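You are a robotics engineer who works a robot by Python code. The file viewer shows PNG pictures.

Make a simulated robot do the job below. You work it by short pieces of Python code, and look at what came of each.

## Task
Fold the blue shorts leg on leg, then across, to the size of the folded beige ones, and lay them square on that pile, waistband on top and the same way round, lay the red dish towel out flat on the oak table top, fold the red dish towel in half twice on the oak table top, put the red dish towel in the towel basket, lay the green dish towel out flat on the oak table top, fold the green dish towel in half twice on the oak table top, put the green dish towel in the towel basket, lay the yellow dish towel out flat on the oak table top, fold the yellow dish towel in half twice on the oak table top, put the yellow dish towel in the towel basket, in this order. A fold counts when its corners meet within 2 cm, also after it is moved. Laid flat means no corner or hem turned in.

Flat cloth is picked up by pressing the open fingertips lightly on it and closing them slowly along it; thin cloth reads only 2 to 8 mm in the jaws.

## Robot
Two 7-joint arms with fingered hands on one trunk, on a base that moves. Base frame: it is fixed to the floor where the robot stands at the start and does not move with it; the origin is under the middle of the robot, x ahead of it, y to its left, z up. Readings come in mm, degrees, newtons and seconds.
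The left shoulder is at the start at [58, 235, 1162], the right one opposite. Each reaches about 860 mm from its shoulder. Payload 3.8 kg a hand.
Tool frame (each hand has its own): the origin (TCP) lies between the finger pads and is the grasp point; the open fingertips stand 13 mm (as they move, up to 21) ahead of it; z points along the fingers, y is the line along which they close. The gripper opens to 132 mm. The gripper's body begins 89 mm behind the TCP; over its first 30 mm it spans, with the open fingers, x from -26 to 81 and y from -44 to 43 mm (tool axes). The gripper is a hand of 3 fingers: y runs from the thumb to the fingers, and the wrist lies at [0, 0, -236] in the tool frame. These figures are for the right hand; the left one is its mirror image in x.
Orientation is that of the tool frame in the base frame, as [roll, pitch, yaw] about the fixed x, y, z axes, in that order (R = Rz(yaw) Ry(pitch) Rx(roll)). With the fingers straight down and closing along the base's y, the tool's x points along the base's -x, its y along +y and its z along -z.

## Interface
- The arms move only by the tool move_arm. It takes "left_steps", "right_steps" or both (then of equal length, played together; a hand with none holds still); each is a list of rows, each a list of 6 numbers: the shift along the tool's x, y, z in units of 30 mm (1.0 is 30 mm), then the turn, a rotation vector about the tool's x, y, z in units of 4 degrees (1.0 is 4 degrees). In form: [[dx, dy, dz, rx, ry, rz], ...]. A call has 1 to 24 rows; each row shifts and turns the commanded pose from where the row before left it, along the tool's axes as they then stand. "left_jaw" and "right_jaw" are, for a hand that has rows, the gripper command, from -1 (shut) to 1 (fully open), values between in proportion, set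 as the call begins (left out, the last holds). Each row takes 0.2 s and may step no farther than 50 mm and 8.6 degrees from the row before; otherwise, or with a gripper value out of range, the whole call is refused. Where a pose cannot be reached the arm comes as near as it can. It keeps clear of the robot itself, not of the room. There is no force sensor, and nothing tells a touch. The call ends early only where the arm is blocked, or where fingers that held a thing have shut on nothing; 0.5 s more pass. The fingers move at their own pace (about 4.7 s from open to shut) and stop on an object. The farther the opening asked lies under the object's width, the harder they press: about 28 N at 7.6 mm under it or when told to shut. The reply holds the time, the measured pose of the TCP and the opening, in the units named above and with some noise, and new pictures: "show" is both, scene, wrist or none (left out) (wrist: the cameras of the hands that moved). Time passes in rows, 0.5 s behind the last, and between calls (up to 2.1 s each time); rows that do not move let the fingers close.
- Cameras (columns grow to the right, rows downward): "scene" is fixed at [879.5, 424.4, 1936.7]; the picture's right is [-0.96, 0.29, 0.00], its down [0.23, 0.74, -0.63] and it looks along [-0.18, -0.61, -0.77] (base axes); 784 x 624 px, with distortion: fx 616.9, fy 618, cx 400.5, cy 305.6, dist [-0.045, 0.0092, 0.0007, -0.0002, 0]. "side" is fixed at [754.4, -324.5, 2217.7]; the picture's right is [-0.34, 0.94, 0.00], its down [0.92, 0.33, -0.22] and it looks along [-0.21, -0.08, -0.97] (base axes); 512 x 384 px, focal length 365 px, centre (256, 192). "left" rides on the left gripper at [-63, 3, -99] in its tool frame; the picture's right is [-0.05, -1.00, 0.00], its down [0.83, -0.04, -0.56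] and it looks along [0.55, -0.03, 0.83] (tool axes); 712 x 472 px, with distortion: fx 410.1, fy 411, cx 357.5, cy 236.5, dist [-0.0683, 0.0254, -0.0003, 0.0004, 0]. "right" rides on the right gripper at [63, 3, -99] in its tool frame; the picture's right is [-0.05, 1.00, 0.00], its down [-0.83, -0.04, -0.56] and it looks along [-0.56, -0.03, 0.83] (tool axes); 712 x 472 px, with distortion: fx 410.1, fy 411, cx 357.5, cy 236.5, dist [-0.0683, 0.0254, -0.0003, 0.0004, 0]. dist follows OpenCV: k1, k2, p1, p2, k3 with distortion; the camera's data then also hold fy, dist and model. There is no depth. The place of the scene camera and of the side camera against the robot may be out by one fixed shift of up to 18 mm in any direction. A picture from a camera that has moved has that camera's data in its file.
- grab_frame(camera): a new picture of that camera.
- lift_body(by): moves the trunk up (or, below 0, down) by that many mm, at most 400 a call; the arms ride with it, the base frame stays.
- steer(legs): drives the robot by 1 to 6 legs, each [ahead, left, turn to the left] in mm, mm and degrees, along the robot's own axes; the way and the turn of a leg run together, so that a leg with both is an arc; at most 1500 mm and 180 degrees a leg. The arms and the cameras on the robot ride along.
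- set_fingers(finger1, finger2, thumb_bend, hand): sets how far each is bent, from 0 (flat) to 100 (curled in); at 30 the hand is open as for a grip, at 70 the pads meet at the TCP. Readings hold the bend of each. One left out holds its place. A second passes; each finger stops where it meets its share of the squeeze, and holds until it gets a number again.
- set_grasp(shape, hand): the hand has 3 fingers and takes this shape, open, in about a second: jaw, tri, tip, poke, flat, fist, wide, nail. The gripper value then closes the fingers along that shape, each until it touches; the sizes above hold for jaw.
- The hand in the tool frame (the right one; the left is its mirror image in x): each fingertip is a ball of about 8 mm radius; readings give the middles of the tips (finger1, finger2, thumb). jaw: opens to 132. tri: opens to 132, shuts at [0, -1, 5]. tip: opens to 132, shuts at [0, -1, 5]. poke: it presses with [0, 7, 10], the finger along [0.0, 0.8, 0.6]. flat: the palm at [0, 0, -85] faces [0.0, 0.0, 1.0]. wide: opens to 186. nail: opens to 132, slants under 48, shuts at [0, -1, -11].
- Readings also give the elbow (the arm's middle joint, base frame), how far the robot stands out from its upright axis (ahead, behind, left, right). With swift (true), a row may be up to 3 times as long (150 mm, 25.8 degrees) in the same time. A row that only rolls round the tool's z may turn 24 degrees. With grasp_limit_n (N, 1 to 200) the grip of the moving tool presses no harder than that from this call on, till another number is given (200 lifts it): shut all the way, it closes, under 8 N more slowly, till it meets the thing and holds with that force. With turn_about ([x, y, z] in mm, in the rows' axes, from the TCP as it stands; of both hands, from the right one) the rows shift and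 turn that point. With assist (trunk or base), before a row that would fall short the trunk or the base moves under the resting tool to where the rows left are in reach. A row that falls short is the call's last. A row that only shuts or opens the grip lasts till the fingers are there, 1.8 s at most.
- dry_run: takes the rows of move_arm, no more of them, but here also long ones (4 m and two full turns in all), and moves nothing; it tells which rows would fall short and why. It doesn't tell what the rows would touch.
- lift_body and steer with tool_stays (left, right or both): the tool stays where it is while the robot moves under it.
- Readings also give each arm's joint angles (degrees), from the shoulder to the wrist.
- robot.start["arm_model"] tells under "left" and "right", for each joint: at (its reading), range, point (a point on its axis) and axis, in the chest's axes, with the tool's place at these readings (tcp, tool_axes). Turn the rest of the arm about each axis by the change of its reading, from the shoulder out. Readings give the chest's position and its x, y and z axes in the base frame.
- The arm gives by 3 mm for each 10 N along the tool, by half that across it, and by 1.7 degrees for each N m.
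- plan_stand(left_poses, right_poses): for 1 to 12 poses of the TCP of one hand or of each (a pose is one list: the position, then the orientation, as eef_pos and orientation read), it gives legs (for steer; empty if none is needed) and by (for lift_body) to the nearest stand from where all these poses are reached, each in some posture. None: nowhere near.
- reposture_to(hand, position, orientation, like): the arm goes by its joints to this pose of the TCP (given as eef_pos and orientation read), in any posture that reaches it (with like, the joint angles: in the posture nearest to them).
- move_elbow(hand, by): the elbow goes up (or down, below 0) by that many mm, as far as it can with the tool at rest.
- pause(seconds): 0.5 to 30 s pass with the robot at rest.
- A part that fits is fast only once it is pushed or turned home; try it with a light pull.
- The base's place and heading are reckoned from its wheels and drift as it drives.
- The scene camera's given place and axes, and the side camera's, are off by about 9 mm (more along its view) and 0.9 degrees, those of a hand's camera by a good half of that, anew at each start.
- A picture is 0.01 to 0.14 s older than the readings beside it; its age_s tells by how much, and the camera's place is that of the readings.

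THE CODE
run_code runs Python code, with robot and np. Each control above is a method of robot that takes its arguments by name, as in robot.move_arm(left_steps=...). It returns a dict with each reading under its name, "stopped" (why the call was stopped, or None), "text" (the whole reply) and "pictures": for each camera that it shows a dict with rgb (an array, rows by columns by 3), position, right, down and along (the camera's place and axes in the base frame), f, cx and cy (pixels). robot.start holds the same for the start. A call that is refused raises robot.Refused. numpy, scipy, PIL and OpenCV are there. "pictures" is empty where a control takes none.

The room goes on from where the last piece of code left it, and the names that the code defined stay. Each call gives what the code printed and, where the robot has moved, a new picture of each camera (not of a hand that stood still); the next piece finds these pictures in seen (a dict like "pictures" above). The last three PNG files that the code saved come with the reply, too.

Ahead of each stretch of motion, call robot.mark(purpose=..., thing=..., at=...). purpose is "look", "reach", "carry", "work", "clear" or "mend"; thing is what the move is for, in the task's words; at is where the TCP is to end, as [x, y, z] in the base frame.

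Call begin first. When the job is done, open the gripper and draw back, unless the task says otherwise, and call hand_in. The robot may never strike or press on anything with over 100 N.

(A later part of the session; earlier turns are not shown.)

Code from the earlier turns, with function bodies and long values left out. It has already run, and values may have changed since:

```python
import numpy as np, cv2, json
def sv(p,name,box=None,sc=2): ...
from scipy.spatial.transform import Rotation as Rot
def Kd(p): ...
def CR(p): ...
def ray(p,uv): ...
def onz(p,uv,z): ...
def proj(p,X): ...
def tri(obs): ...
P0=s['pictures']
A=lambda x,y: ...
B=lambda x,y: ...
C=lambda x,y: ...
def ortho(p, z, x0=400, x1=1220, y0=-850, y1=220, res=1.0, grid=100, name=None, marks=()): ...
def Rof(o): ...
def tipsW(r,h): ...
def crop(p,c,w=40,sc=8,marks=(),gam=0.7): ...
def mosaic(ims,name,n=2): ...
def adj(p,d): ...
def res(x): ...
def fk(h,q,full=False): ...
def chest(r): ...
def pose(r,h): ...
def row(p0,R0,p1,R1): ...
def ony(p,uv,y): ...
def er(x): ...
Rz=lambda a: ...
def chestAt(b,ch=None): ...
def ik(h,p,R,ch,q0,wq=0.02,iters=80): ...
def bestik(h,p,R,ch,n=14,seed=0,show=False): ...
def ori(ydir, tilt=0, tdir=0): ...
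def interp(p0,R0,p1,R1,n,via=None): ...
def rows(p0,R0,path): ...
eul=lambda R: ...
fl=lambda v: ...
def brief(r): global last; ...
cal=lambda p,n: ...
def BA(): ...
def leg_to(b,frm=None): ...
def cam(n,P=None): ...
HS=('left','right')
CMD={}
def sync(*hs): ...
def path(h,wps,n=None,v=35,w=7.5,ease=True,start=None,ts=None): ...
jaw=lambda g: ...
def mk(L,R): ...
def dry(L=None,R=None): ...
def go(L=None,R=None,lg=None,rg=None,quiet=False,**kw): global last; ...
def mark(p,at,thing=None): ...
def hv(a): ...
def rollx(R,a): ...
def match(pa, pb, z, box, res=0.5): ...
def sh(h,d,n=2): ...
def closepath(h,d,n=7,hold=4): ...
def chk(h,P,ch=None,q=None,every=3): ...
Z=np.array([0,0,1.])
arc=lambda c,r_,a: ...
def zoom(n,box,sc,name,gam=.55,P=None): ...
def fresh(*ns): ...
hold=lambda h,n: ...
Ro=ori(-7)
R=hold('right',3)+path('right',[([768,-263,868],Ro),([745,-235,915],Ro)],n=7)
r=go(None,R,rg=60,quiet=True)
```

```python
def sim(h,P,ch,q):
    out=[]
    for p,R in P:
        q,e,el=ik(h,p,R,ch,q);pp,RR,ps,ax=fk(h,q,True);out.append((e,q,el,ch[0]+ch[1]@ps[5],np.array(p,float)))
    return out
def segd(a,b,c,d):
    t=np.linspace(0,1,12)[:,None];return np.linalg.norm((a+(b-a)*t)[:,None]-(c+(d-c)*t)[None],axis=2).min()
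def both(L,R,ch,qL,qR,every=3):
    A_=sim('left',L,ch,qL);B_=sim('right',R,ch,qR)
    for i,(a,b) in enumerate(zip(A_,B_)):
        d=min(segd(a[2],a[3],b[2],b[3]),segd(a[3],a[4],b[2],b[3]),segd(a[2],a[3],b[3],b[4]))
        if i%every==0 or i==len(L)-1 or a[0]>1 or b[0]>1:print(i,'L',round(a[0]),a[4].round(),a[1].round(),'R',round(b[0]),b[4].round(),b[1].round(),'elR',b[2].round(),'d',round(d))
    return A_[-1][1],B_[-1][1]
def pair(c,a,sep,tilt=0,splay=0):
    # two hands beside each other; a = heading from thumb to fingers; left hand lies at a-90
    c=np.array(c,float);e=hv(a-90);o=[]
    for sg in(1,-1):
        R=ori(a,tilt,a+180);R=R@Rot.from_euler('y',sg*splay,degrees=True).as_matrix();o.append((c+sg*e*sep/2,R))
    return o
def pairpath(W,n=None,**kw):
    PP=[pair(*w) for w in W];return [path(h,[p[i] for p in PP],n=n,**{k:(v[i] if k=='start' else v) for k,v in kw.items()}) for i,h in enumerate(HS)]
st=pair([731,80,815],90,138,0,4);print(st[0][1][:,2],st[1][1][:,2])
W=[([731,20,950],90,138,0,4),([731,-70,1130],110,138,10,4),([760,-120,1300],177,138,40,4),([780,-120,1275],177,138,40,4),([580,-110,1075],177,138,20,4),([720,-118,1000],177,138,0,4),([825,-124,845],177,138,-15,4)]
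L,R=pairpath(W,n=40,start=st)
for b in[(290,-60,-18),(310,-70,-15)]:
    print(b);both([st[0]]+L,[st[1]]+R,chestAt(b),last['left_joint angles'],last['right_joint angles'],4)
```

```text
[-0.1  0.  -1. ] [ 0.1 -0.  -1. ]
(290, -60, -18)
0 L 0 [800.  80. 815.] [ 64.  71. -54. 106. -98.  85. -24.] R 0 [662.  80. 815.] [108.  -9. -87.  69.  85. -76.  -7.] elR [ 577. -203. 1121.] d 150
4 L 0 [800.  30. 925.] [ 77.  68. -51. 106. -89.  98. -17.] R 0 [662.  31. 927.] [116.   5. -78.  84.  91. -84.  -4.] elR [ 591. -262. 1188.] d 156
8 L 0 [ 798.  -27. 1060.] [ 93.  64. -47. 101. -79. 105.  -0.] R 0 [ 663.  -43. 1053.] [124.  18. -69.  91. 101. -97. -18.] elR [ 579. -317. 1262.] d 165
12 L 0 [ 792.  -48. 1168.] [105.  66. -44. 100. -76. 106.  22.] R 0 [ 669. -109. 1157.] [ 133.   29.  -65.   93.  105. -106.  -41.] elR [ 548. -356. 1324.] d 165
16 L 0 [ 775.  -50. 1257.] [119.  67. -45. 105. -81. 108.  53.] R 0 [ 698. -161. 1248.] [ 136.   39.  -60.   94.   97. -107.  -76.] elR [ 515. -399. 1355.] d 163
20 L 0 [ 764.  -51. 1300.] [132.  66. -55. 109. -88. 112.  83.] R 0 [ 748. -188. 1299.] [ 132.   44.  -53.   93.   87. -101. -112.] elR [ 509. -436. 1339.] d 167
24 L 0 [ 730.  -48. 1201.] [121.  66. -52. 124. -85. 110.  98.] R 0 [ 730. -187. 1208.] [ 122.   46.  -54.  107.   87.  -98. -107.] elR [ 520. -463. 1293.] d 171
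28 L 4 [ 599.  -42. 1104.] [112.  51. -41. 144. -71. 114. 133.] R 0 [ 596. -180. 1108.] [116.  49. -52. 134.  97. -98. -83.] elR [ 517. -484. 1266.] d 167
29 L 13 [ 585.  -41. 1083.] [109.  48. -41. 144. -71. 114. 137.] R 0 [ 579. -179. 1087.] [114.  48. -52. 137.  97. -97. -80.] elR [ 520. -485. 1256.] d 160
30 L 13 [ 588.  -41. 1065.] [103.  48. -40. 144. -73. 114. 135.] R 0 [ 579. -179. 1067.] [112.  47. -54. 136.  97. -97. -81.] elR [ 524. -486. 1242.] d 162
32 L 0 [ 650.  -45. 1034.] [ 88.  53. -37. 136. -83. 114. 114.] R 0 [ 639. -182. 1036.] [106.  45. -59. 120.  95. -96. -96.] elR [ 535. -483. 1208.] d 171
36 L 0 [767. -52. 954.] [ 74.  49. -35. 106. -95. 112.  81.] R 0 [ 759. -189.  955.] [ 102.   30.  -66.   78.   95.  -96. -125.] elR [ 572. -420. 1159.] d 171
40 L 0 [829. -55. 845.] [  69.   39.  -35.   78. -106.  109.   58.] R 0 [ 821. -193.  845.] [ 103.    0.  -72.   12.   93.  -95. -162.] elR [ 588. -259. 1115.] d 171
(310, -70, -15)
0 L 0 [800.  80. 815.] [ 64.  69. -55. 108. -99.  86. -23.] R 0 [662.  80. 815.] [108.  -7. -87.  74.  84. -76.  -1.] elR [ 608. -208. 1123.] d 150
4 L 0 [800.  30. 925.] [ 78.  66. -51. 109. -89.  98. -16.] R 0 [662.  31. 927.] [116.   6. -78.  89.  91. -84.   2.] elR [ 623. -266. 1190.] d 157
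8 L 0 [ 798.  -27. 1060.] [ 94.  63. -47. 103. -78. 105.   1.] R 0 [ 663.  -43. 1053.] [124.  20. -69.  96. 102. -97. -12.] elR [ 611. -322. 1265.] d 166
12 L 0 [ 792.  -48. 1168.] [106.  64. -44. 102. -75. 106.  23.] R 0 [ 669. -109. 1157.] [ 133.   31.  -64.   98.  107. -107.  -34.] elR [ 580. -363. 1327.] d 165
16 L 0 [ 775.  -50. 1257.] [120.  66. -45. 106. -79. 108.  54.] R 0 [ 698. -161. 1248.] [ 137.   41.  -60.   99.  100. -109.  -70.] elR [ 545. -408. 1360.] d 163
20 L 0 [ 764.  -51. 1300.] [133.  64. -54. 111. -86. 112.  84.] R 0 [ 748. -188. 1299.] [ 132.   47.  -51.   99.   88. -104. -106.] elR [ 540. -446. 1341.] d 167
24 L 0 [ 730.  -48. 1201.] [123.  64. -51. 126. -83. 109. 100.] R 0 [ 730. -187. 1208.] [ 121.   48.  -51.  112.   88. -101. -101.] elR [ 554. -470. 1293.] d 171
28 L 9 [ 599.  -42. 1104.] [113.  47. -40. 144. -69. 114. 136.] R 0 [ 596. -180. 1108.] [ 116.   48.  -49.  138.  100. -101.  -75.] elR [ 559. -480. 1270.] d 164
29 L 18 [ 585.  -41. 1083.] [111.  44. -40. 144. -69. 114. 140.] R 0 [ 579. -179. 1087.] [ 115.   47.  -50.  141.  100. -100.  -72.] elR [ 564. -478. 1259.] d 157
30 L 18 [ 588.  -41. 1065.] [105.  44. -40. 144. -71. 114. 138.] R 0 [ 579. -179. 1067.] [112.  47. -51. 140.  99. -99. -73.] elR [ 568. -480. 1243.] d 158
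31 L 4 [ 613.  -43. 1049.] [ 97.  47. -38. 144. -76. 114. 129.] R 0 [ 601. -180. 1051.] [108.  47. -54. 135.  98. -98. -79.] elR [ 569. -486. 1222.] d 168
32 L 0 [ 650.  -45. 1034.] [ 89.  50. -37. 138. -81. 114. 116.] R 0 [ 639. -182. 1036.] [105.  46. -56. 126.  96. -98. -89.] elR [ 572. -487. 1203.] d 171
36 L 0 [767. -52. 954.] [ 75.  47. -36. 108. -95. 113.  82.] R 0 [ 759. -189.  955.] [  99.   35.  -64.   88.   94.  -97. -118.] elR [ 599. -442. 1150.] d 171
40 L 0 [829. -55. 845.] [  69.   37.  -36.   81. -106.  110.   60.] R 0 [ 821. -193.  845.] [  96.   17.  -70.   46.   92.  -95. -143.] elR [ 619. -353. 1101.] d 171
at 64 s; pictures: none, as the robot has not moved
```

```python
W=[([731,30,950],90,138,0,4),([731,-40,1130],110,138,12,4),([760,-75,1300],177,138,45,4),([785,-78,1275],177,138,45,4),([590,-68,1075],177,138,28,4),([720,-75,1000],177,138,10,4),([830,-82,845],177,138,-10,4)]
L,R=pairpath(W,n=40,start=st)
for b in[(275,-45,-8)]:
    print(b);both([st[0]]+L,[st[1]]+R,chestAt(b),[85,60,-70,100,-100,80,-30],last['right_joint angles'],4)
```

```text
(275, -45, -8)
0 L 0 [800.  80. 815.] [ 83.  56. -72.  91. -95.  82. -29.] R 0 [662.  80. 815.] [106.   4. -88.  79.  83. -76.  -0.] elR [ 610. -208. 1126.] d 143
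4 L 0 [800.  37. 927.] [ 94.  54. -67.  91. -87.  93. -24.] R 0 [662.  39. 929.] [114.  16. -79.  92.  92. -84.   1.] elR [ 619. -258. 1194.] d 147
8 L 0 [ 798.   -5. 1066.] [106.  54. -61.  88. -77.  99. -10.] R 0 [ 663.  -26. 1059.] [124.  27. -72.  95. 103. -98. -14.] elR [ 603. -298. 1273.] d 159
12 L 0 [ 792.  -16. 1173.] [114.  59. -56.  91. -75.  98.  12.] R 0 [ 670.  -79. 1164.] [ 134.   35.  -69.   96.  106. -107.  -37.] elR [ 571. -325. 1336.] d 166
16 L 0 [ 775.  -10. 1258.] [124.  64. -55. 100. -82.  97.  44.] R 0 [ 699. -117. 1252.] [ 139.   44.  -65.   99.   97. -108.  -69.] elR [ 540. -363. 1367.] d 159
20 L 0 [ 764.   -6. 1300.] [133.  63. -59. 108. -93. 102.  76.] R 0 [ 749. -142. 1299.] [ 133.   51.  -57.  101.   84. -101. -103.] elR [ 536. -410. 1346.] d 166
24 L 0 [ 740.   -7. 1207.] [126.  64. -60. 121. -93.  99.  89.] R 0 [ 739. -145. 1212.] [123.  54. -57. 113.  83. -97. -99.] elR [ 548. -436. 1304.] d 171
28 L 3 [ 611.    0. 1107.] [116.  54. -50. 144. -83. 107. 119.] R 0 [ 607. -138. 1111.] [120.  53. -56. 139.  92. -99. -72.] elR [ 555. -437. 1288.] d 169
29 L 12 [ 596.    1. 1085.] [108.  47. -44. 144. -83. 114. 123.] R 0 [ 590. -137. 1088.] [119.  52. -57. 142.  92. -98. -68.] elR [ 562. -433. 1280.] d 163
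30 L 12 [ 597.    1. 1066.] [104.  47. -44. 144. -85. 114. 122.] R 0 [ 588. -137. 1068.] [116.  51. -58. 142.  91. -97. -68.] elR [ 566. -435. 1265.] d 163
32 L 0 [ 656.   -2. 1034.] [ 90.  49. -41. 135. -95. 113. 103.] R 0 [ 645. -140. 1035.] [108.  52. -62. 130.  89. -93. -84.] elR [ 569. -450. 1227.] d 171
36 L 0 [771.  -9. 951.] [  79.   42.  -39.  102. -105.  111.   72.] R 0 [ 762. -147.  952.] [ 100.   42.  -69.   93.   90.  -89. -113.] elR [ 594. -417. 1168.] d 171
40 L 0 [834. -13. 845.] [  78.   30.  -41.   67. -111.  105.   49.] R 0 [ 826. -151.  845.] [  96.   24.  -73.   50.   93.  -89. -139.] elR [ 615. -328. 1110.] d 171
at 64 s; pictures: none, as the robot has not moved
```

```python
mark('reach',[731,80,860])
r=robot.steer(legs=[leg_to((255,-45,-8))]);brief(r);sync()
st=pair([733,86,875],90,138,0,4)
L=path('left',[((CMD['left'][0]+st[0][0])/2+[15,10,10],ori(80)),st[0]],n=15)
R=path('right',[([700,-110,915],ori(45)),st[1]],n=15)
both(L,R,chest(last),last['left_joint angles'],last['right_joint angles'],3)
if dry(L,R): r=go(L,R,lg=56,rg=56)
```

```text
t 66.0 stopped None base [256.7, -52.3, -7.8] chest [272.6, -52.8, 1148.4] trunk [-444.0, 38.0]
  left [689.0, -86.3, 875.3] [179.8, 0.1, 151.7] gap 100.2 q [  87.   36.  -63.  103. -102.   97.  -28.] el [ 662.  210. 1083.]
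  right [842.7, -362.4, 915.5] [-180.0, 0.2, 78.5] gap 60.5 q [102.  50. -82.  62.  98. -84.  36.] el [ 561. -459. 1180.]
0 L 0 [694. -81. 877.] [  87.   37.  -63.  103. -102.   97.  -28.] R 0 [ 831. -347.  915.] [102.  52. -82.  67.  98. -84.  37.] elR [ 558. -465. 1182.] d 299
3 L 0 [722. -46. 883.] [  85.   42.  -61.  102. -101.   97.  -27.] R 0 [ 766. -256.  915.] [103.  52. -82.  89.  96. -82.  38.] elR [ 557. -466. 1189.] d 214
6 L 0 [748. -10. 885.] [  84.   47.  -59.  101. -100.   96.  -27.] R 0 [ 718. -161.  915.] [105.  44. -82.  98.  95. -82.  34.] elR [ 579. -424. 1189.] d 155
9 L 0 [771.  27. 884.] [ 82.  51. -58.  98. -99.  96. -28.] R 0 [688. -65. 912.] [108.  31. -81.  96.  93. -83.  24.] elR [ 603. -349. 1185.] d 128
12 L 0 [792.  66. 879.] [ 81.  54. -57.  93. -97.  96. -31.] R 0 [668.  35. 889.] [111.  14. -83.  85.  90. -81.   8.] elR [ 607. -255. 1170.] d 139
14 L 0 [802.  86. 875.] [ 80.  55. -56.  90. -97.  95. -32.] R 0 [664.  86. 875.] [111.   5. -83.  76.  89. -80.  -3.] elR [ 597. -205. 1159.] d 134
every row is in reach
t 70.0 stopped None base [257.0, -52.5, -7.8] chest [272.1, -52.4, 1148.2] trunk [-444.0, 38.0]
  left [800.4, 86.6, 875.8] [-180.0, -4.0, -180.0] gap 55.8 q [ 80.  56. -57.  90. -96.  95. -32.] el [ 633.  322. 1100.]
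  right [662.5, 86.6, 875.8] [-179.9, 4.0, 179.8] gap 55.8 q [111.   4. -83.  76.  88. -81.  -3.] el [ 596. -204. 1158.]
  err left [-1.6  0.6  0.8] [-0. -0.  0.] gap 55.8 tipz [870.1 872.1 871.8]
  err right [-1.5  0.6  0.8] [-0.1  0.  -0.2] gap 55.8 tipz [870.2 872.1 872.5]
at 70 s; pictures: scene, right, left, side
```

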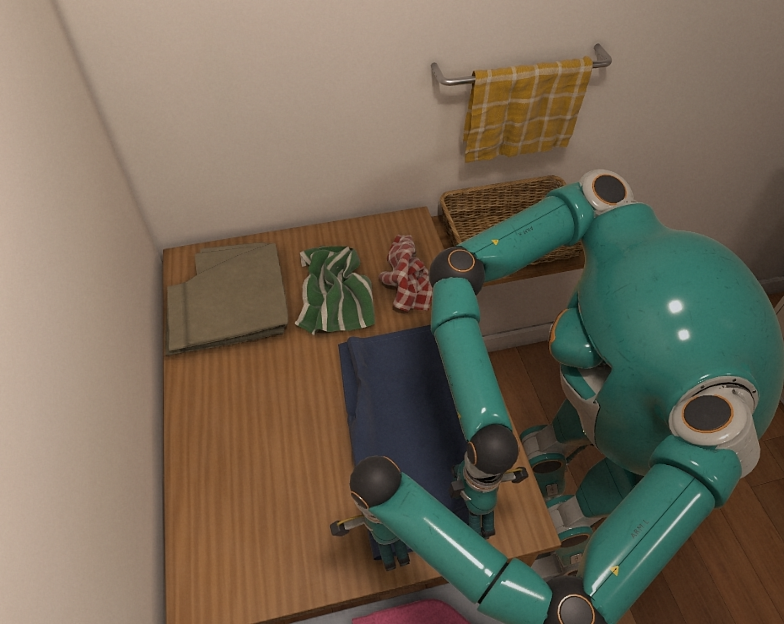

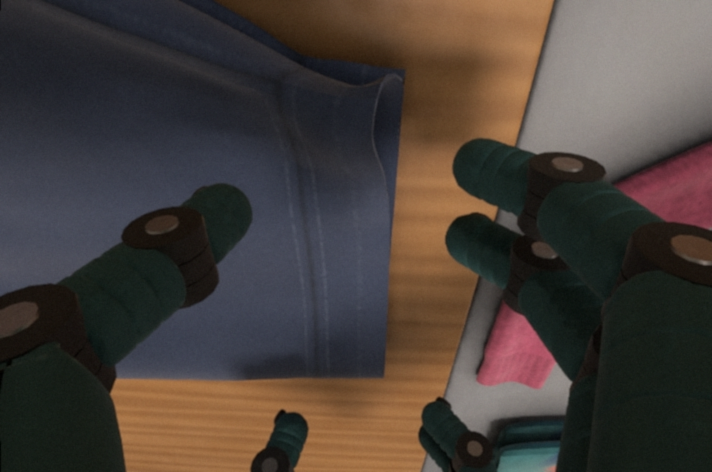

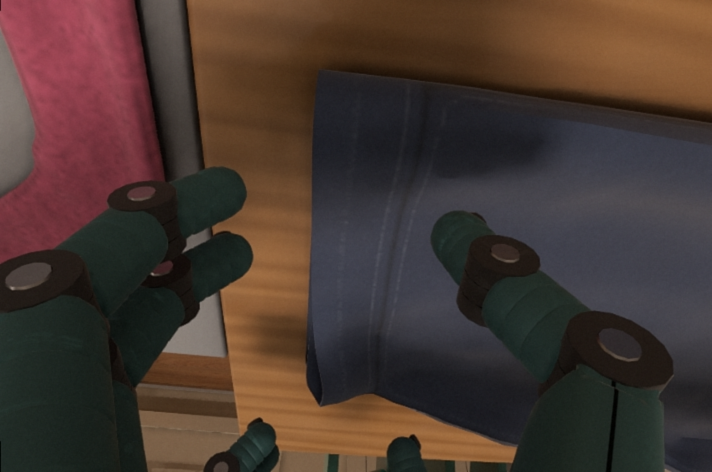

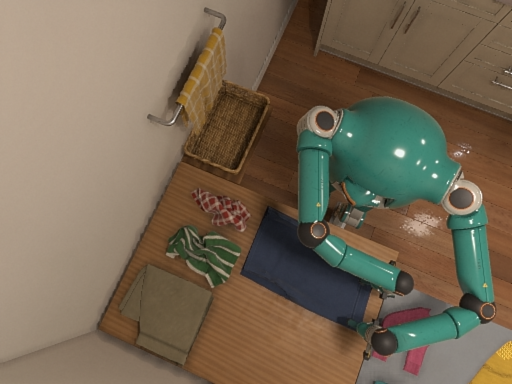

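```python
P4=dict(seen)
print('centre end',tri([(cam('left'),(320,70)),(cam('right'),(384,377))]))
print('seam top',tri([(cam('left'),(322,405)),(cam('right'),(379,88))]))
print('N corner',onz(cam('right'),(405,69),805),'world',onz(cam('scene'),(473.5,533.5),805))
print('centre end world',onz(cam('scene',P0),(374.5,558.5),812))
print('table edge told',onz(cam('right'),[(552,5),(450,390)],800),onz(cam('left'),[(187,5),(236,420)],800))
print(tri([(cam('left'),(257,437))]+[(cam('left'),(257,438))]) if 0 else '', proj(cam('left'),tipsW(last,'right')),proj(cam('right'),tipsW(last,'left')))
```

```text
centre end (array([831.7,  97.8, 813.6]), [0.7573610302985108, 0.7573610302984995])
seam top (array([639.5,  95.8, 835.7]), [1.388293643002853, 1.3882936430028439])
N corner [642.4 108.1 805. ] world [638.9 102.8 805. ]
centre end world [822.2  96.9 812. ]
table edge told [[622.6 161.9 800. ]
 [871.3 147.4 800. ]] [[849.5 147.9 800. ]
 [548.2 167.8 800. ]]
 [[266.5 450.8]
 [260.4 433. ]
 [404.2 449.5]] [[434.4 449.1]
 [438.1 430.3]
 [292.1 443.9]]
at 70 s; pictures: none, as the robot has not moved
```

```python
st=pair([736,77.5,817],87,138,4.5,2)
L=path('left',[(st[0][0]+[0,1,25],st[0][1]),(st[0][0]+[0,0,1],st[0][1])],n=6)
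R=path('right',[(st[1][0]+[0,1,25],st[1][1]),(st[1][0]+[0,0,-2],st[1][1])],n=6)
mark('reach',st[0][0]);r=go(L,R,quiet=True)
```

```text
err left [-1.8  0.7  1.1] [ 0.1 -0.2  0.2] gap 55.8 tipz [811.1 812.2 817.9]
  err right [-1.5  0.9  0.4] [-0.  -0.2  0.1] gap 55.8 tipz [807.5 808.6 814.9]
at 72 s; pictures: scene, right, left, side
```

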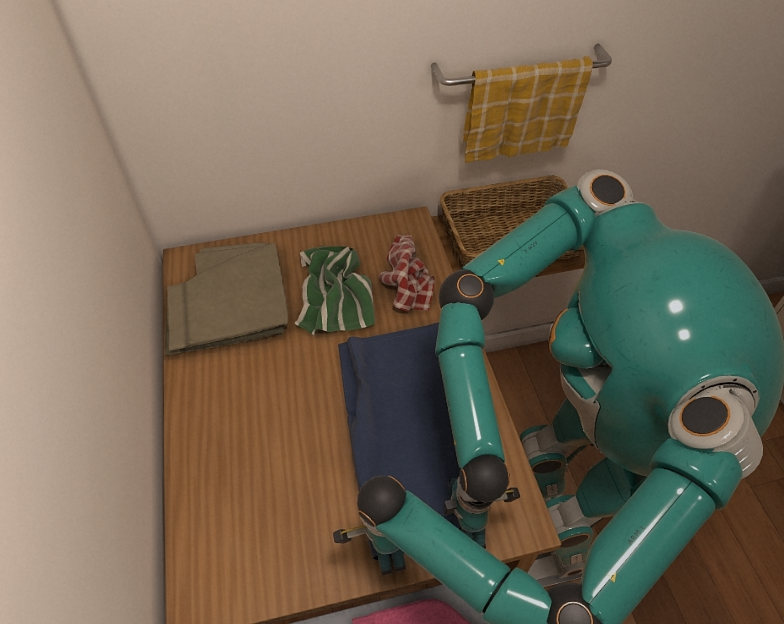

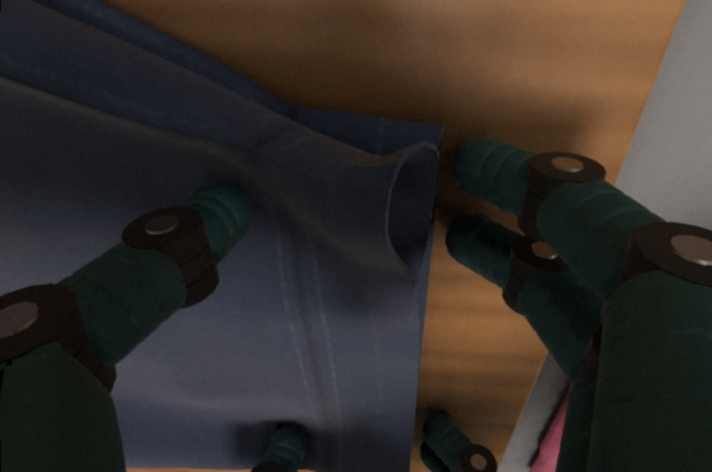

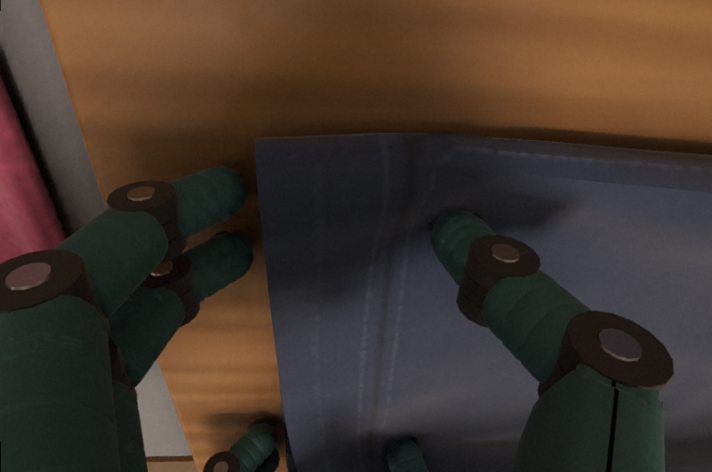

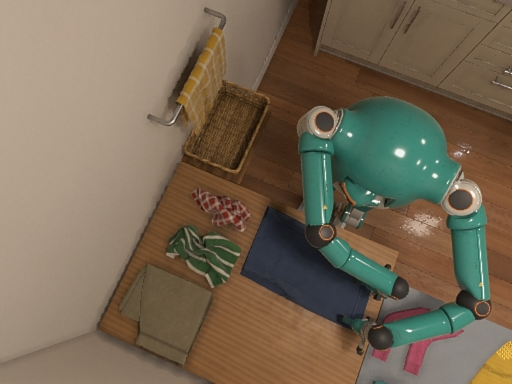

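```python
r=go(sh('left',[0,0,-3.5],1),sh('right',[0,0,-3],1),quiet=True)
```

```text
err left [-1.7  1.   3.6] [ 0.3 -0.4  0.2] gap 56.2 tipz [810.3 811.3 816.7]
  err right [-1.7  1.4  2.4] [ 0.2 -0.3  0.2] gap 55.8 tipz [806.2 807.7 813.8]
at 72 s; pictures: scene, side
```

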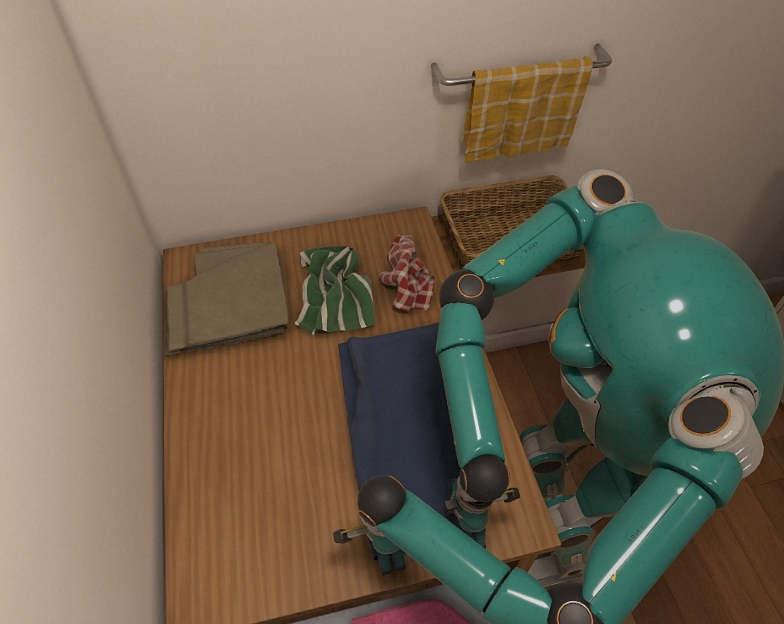

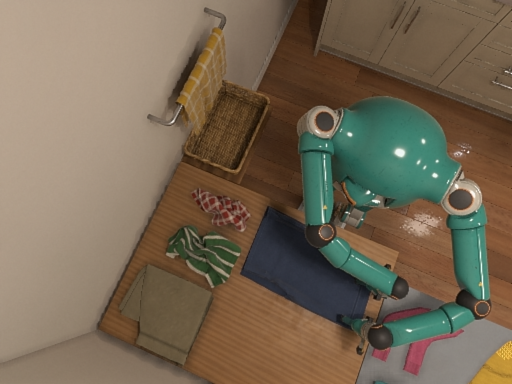

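```python
def scoop(h,dist,dtilt,n=9,holdn=3,dz=0):
    p,R=CMD[h];y=R[:,1].copy();y[2]=0;y/=np.linalg.norm(y);ax=np.cross(Z,y)
    out=[]
    for t in np.arange(1,n+1)/n:
        out.append((p-y*dist*t+Z*dz*t,Rot.from_rotvec(ax*np.radians(dtilt)*t*t).as_matrix()@R))
    return out+[out[-1]]*holdn
L=scoop('left',24,7,dz=.5);R=scoop('right',24,7);print(L[-1][1][:,1])
mark('work',L[-1][0]);r=go(L,R,lg=0,rg=0,quiet=True);print(r['left_fingertips'],r['right_fingertips'])
```

```text
[ 0.1  1.  -0.2]
  err left [-1.7  0.5  5.6] [ 0.9 -0.5  0.1] gap 5.5 tipz [809.9 812.4 818.5]
  err right [-1.2  1.8  2.9] [0.1 0.1 0. ] gap 3.1 tipz [805.4 807.3 811.7]
[[-12.3, 33.7, 4.3], [12.2, 9.6, 6.9], [0.2, -0.8, 2.3]] [[12.1, 13.4, 6.6], [-12.0, 11.1, 5.9], [-0.2, -11.6, 5.6]]
at 75 s; pictures: scene, right, left, side
```

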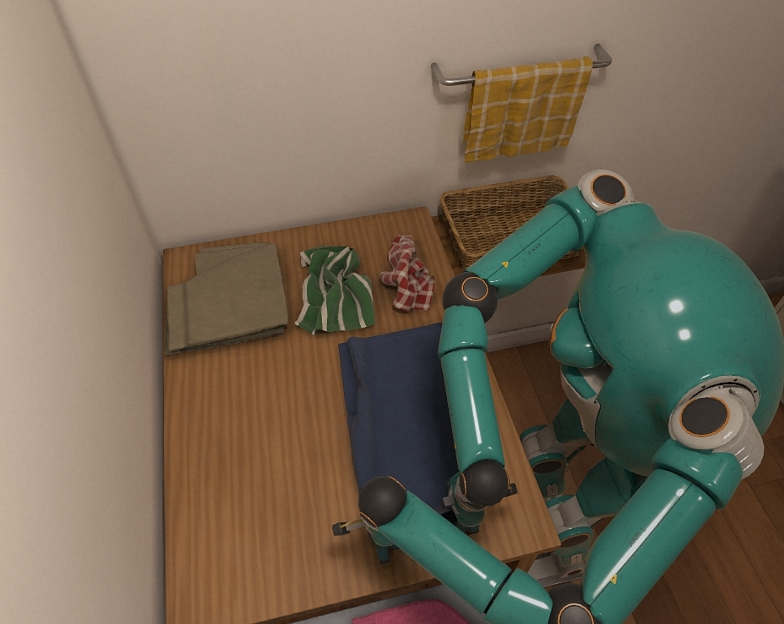

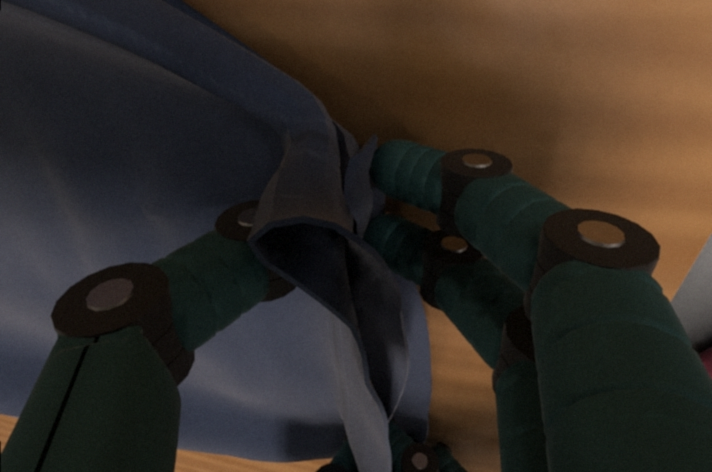

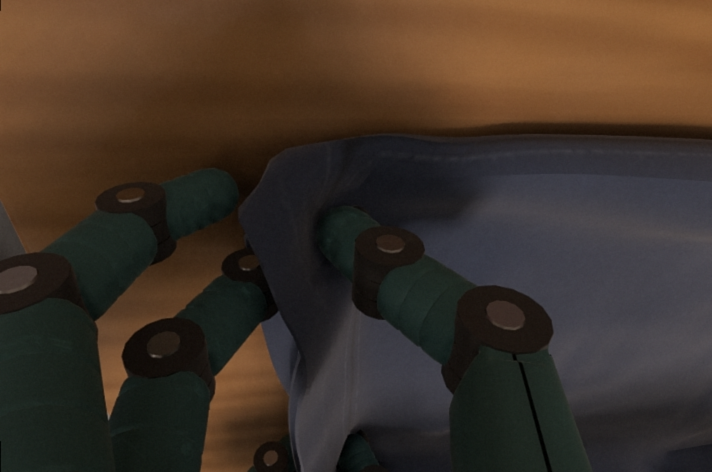

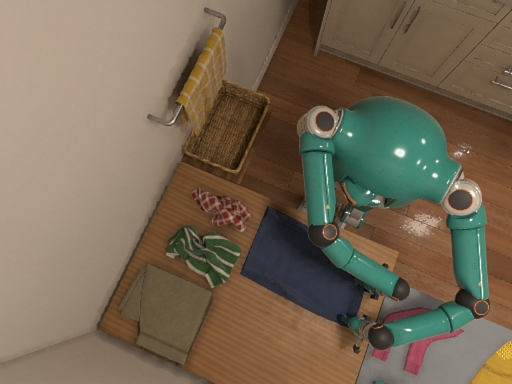

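```python
L=sh('left',[0,0,5.5],1)*5;R=sh('right',[0,0,2],1)*5
r=go(L,R,quiet=True);print(r['left_fingertips'],r['right_fingertips'])
r=go(sh('left',[0,-8,55],4),sh('right',[0,-8,60],4),quiet=True);print(r['left_fingertips'],r['right_fingertips'])
fresh('scene');zoom('scene',(320,440,560,600),5,'a.png',.45);
```

```text
err left [-2.5  0.4  2. ] [-0.  -0.2 -0.1] gap 0.0 tipz [815.2 813.4 819.6]
  err right [-0.9  1.5  1.6] [ 0.1 -0.   0.1] gap 1.6 tipz [808.1 809.8 813.6]
[[-11.2, 22.8, 2.5], [12.2, 9.6, 7.7], [-0.8, 0.6, 2.8]] [[11.6, 7.1, 5.8], [-11.7, 8.5, 4.6], [-0.5, -11.3, 4.3]]
  err left [-2.4  0.7  0.6] [ 0.1 -0.1 -0. ] gap 0.0 tipz [869.9 865.3 873.2]
  err right [-0.7  0.5  0.8] [0.2 0.1 0.1] gap 1.6 tipz [867.3 869.  872.8]
[[-12.7, 21.3, 1.6], [12.6, 10.9, 9.3], [0.3, 3.4, 2.3]] [[11.6, 7.1, 5.8], [-12.0, 7.3, 4.9], [-0.5, -11.3, 4.3]]
at 78 s; pictures: scene, right, left, side, a.png
```

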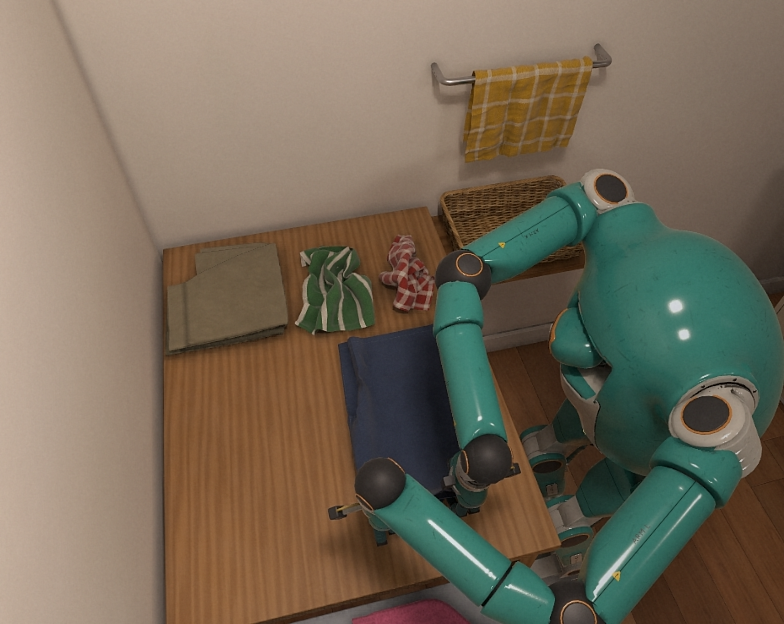

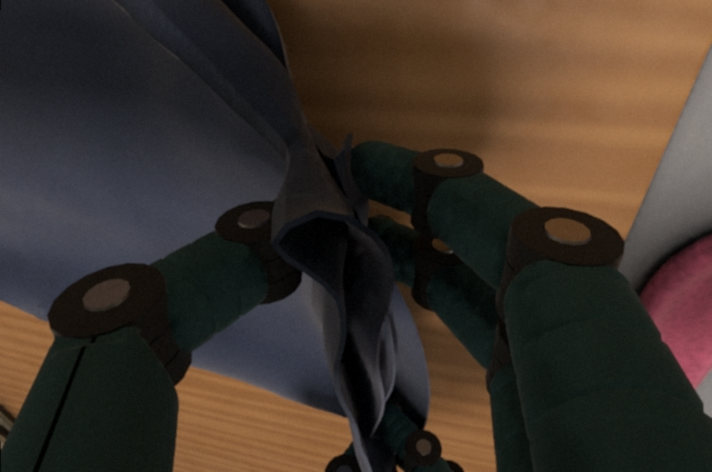

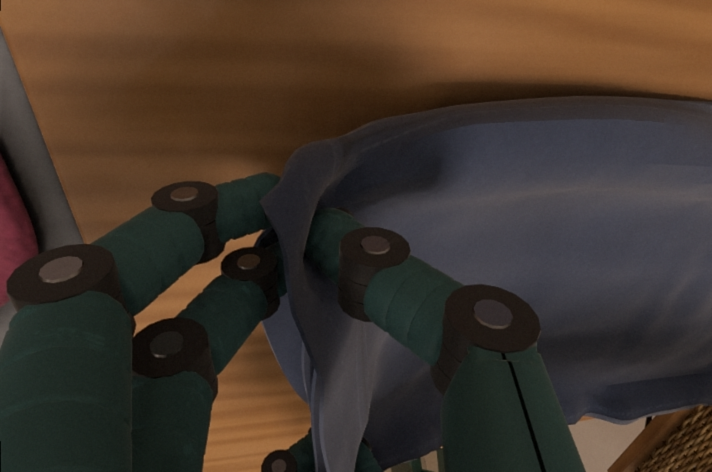

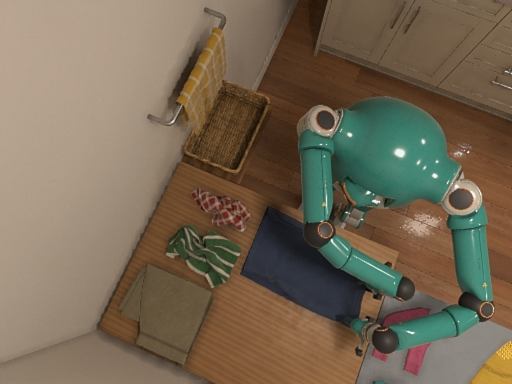

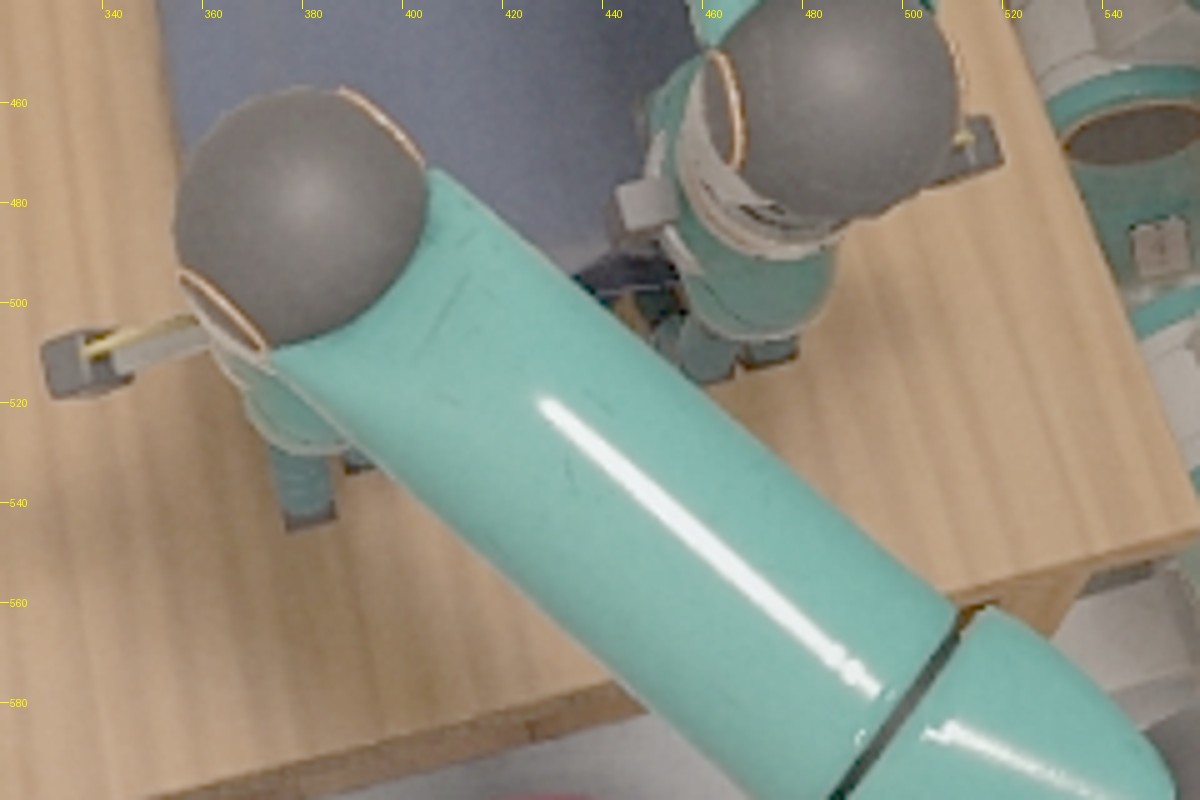

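```python
SEP=float(np.linalg.norm((CMD['left'][0]-CMD['right'][0])[:2]));print(SEP)
W=[([733,0,1010],90,SEP,12,3),([735,-45,1150],105,SEP,18,4),([750,-70,1262],140,SEP,32,4),([775,-78,1285],177,SEP,42,4)]
L,R=pairpath(W,n=24)
both(L,R,chest(last),last['left_joint angles'],last['right_joint angles'],4)
if dry(L,R):
    mark('work',L[-1][0]);r=go(L,R);print(r['left_fingertips'],r['right_fingertips'])
```

```text
138.0000000000001
0 L 0 [803.  37. 889.] [ 78.  54. -53.  91. -93.  88. -35.] R 0 [665.  45. 888.] [114.   4. -85.  72.  94. -90.  -4.] elR [ 593. -194. 1172.] d 118
4 L 0 [802.   4. 994.] [ 90.  52. -50.  88. -86.  97. -28.] R 0 [664.   6. 994.] [122.  14. -78.  82. 100. -98.  -6.] elR [ 595. -238. 1238.] d 134
8 L 0 [ 802.  -23. 1107.] [102.  51. -47.  83. -80. 102. -15.] R 0 [ 666.  -40. 1102.] [ 131.   23.  -75.   85.  106. -106.  -18.] elR [ 576. -271. 1305.] d 152
12 L 0 [ 800.  -25. 1200.] [109.  54. -43.  83. -80. 102.   4.] R 0 [ 675.  -85. 1194.] [ 140.   31.  -75.   85.  107. -111.  -41.] elR [ 544. -298. 1361.] d 169
16 L 0 [ 794.  -17. 1262.] [114.  59. -41.  91. -85.  99.  29.] R 0 [ 704. -122. 1261.] [ 144.   38.  -73.   87.   98. -112.  -70.] elR [ 523. -331. 1383.] d 169
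20 L 0 [ 786.  -12. 1281.] [120.  60. -46. 100. -94. 102.  56.] R 0 [ 742. -141. 1281.] [ 135.   46.  -62.   94.   86. -106.  -95.] elR [ 532. -384. 1354.] d 168
23 L 0 [ 779.   -9. 1285.] [124.  58. -51. 103. -99. 106.  73.] R 0 [ 771. -147. 1285.] [ 129.   49.  -57.   96.   82.  -98. -111.] elR [ 536. -412. 1329.] d 171
every row is in reach
t 83.1 stopped None base [257.0, -52.5, -7.8] chest [272.9, -52.5, 1147.2] trunk [-444.0, 38.0]
  left [777.0, -8.9, 1284.6] [-137.7, -3.1, -95.6] gap 0.0 q [129.  61. -58. 104. -96. 102.  74.] el [ 605.  285. 1329.]
  right [770.7, -145.2, 1285.2] [-137.9, 3.0, -90.1] gap 1.2 q [ 142.   54.  -76.   96.   92.  -85. -111.] el [ 498. -417. 1375.]
  err left [-1.6  0.2 -0.4] [-0.2 -0.2  0.1] gap 0.0 tipz [1267.9 1271.1 1280.7]
  err right [-0.7  1.7  0.2] [ 0.  -0.   0.2] gap 1.2 tipz [1276.2 1277.3 1289.9]
[[-12.7, 21.7, 2.0], [12.6, 10.9, 9.3], [0.2, 4.0, 1.6]] [[12.3, 5.8, 6.1], [-12.0, 7.3, 4.9], [-0.2, -10.2, 2.9]]
at 83 s; pictures: scene, right, left, side
```

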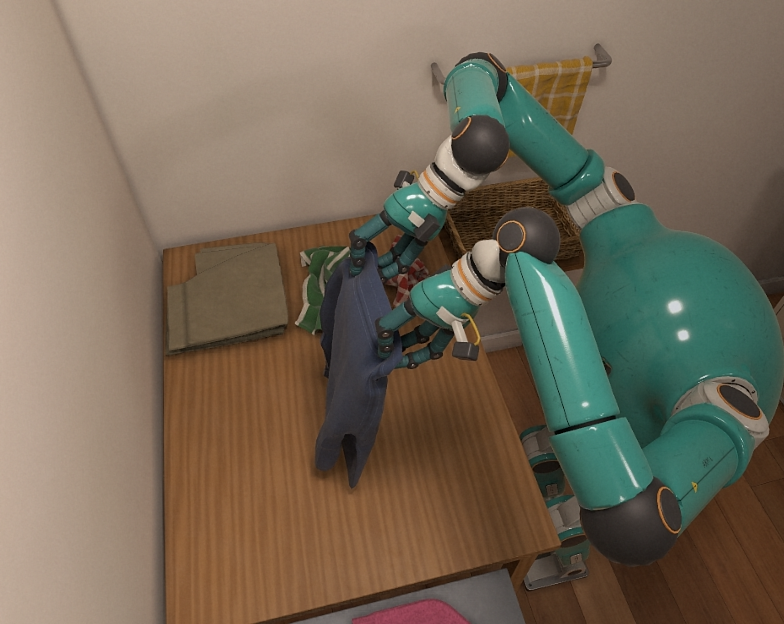

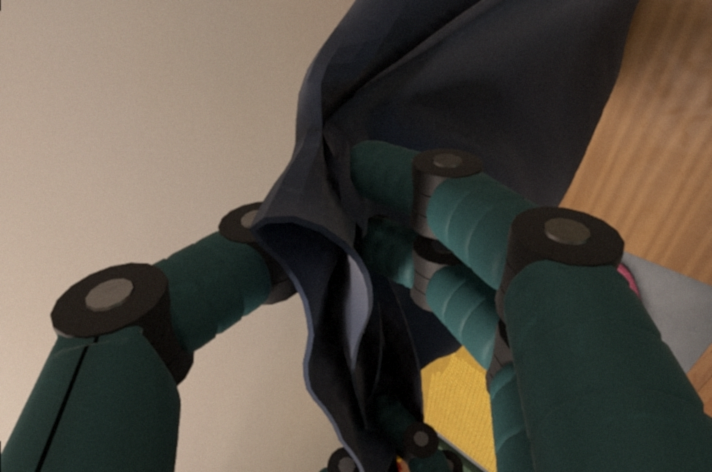

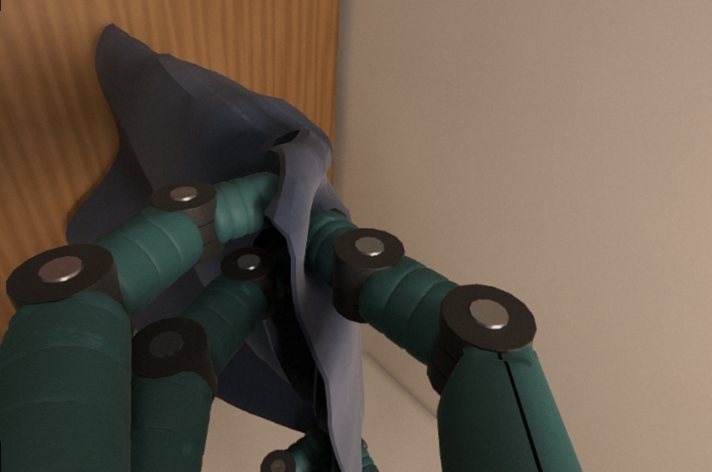

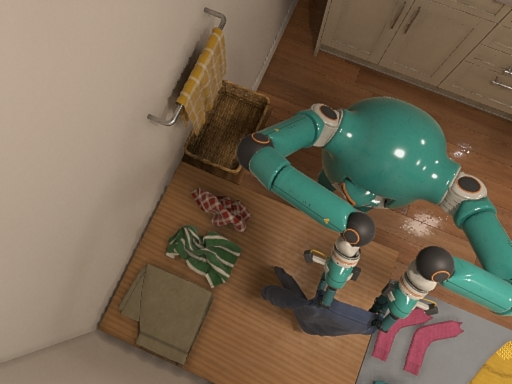

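```python
zoom('scene',(290,220,450,510),4.5,'a.png',.45);zoom('side',(245,245,405,355),8,'b.png',.45);zoom('left',(0,0,450,472),2.4,'c.png',.4)
print(tri([(cam('scene'),(354,488)),(cam('left'),(110,24))]))
```

```text
(array([830.2, -22.8, 857. ]), [3.6980153063515973, 3.6980153063515746])
at 83 s; pictures: a.png, b.png, c.png
```

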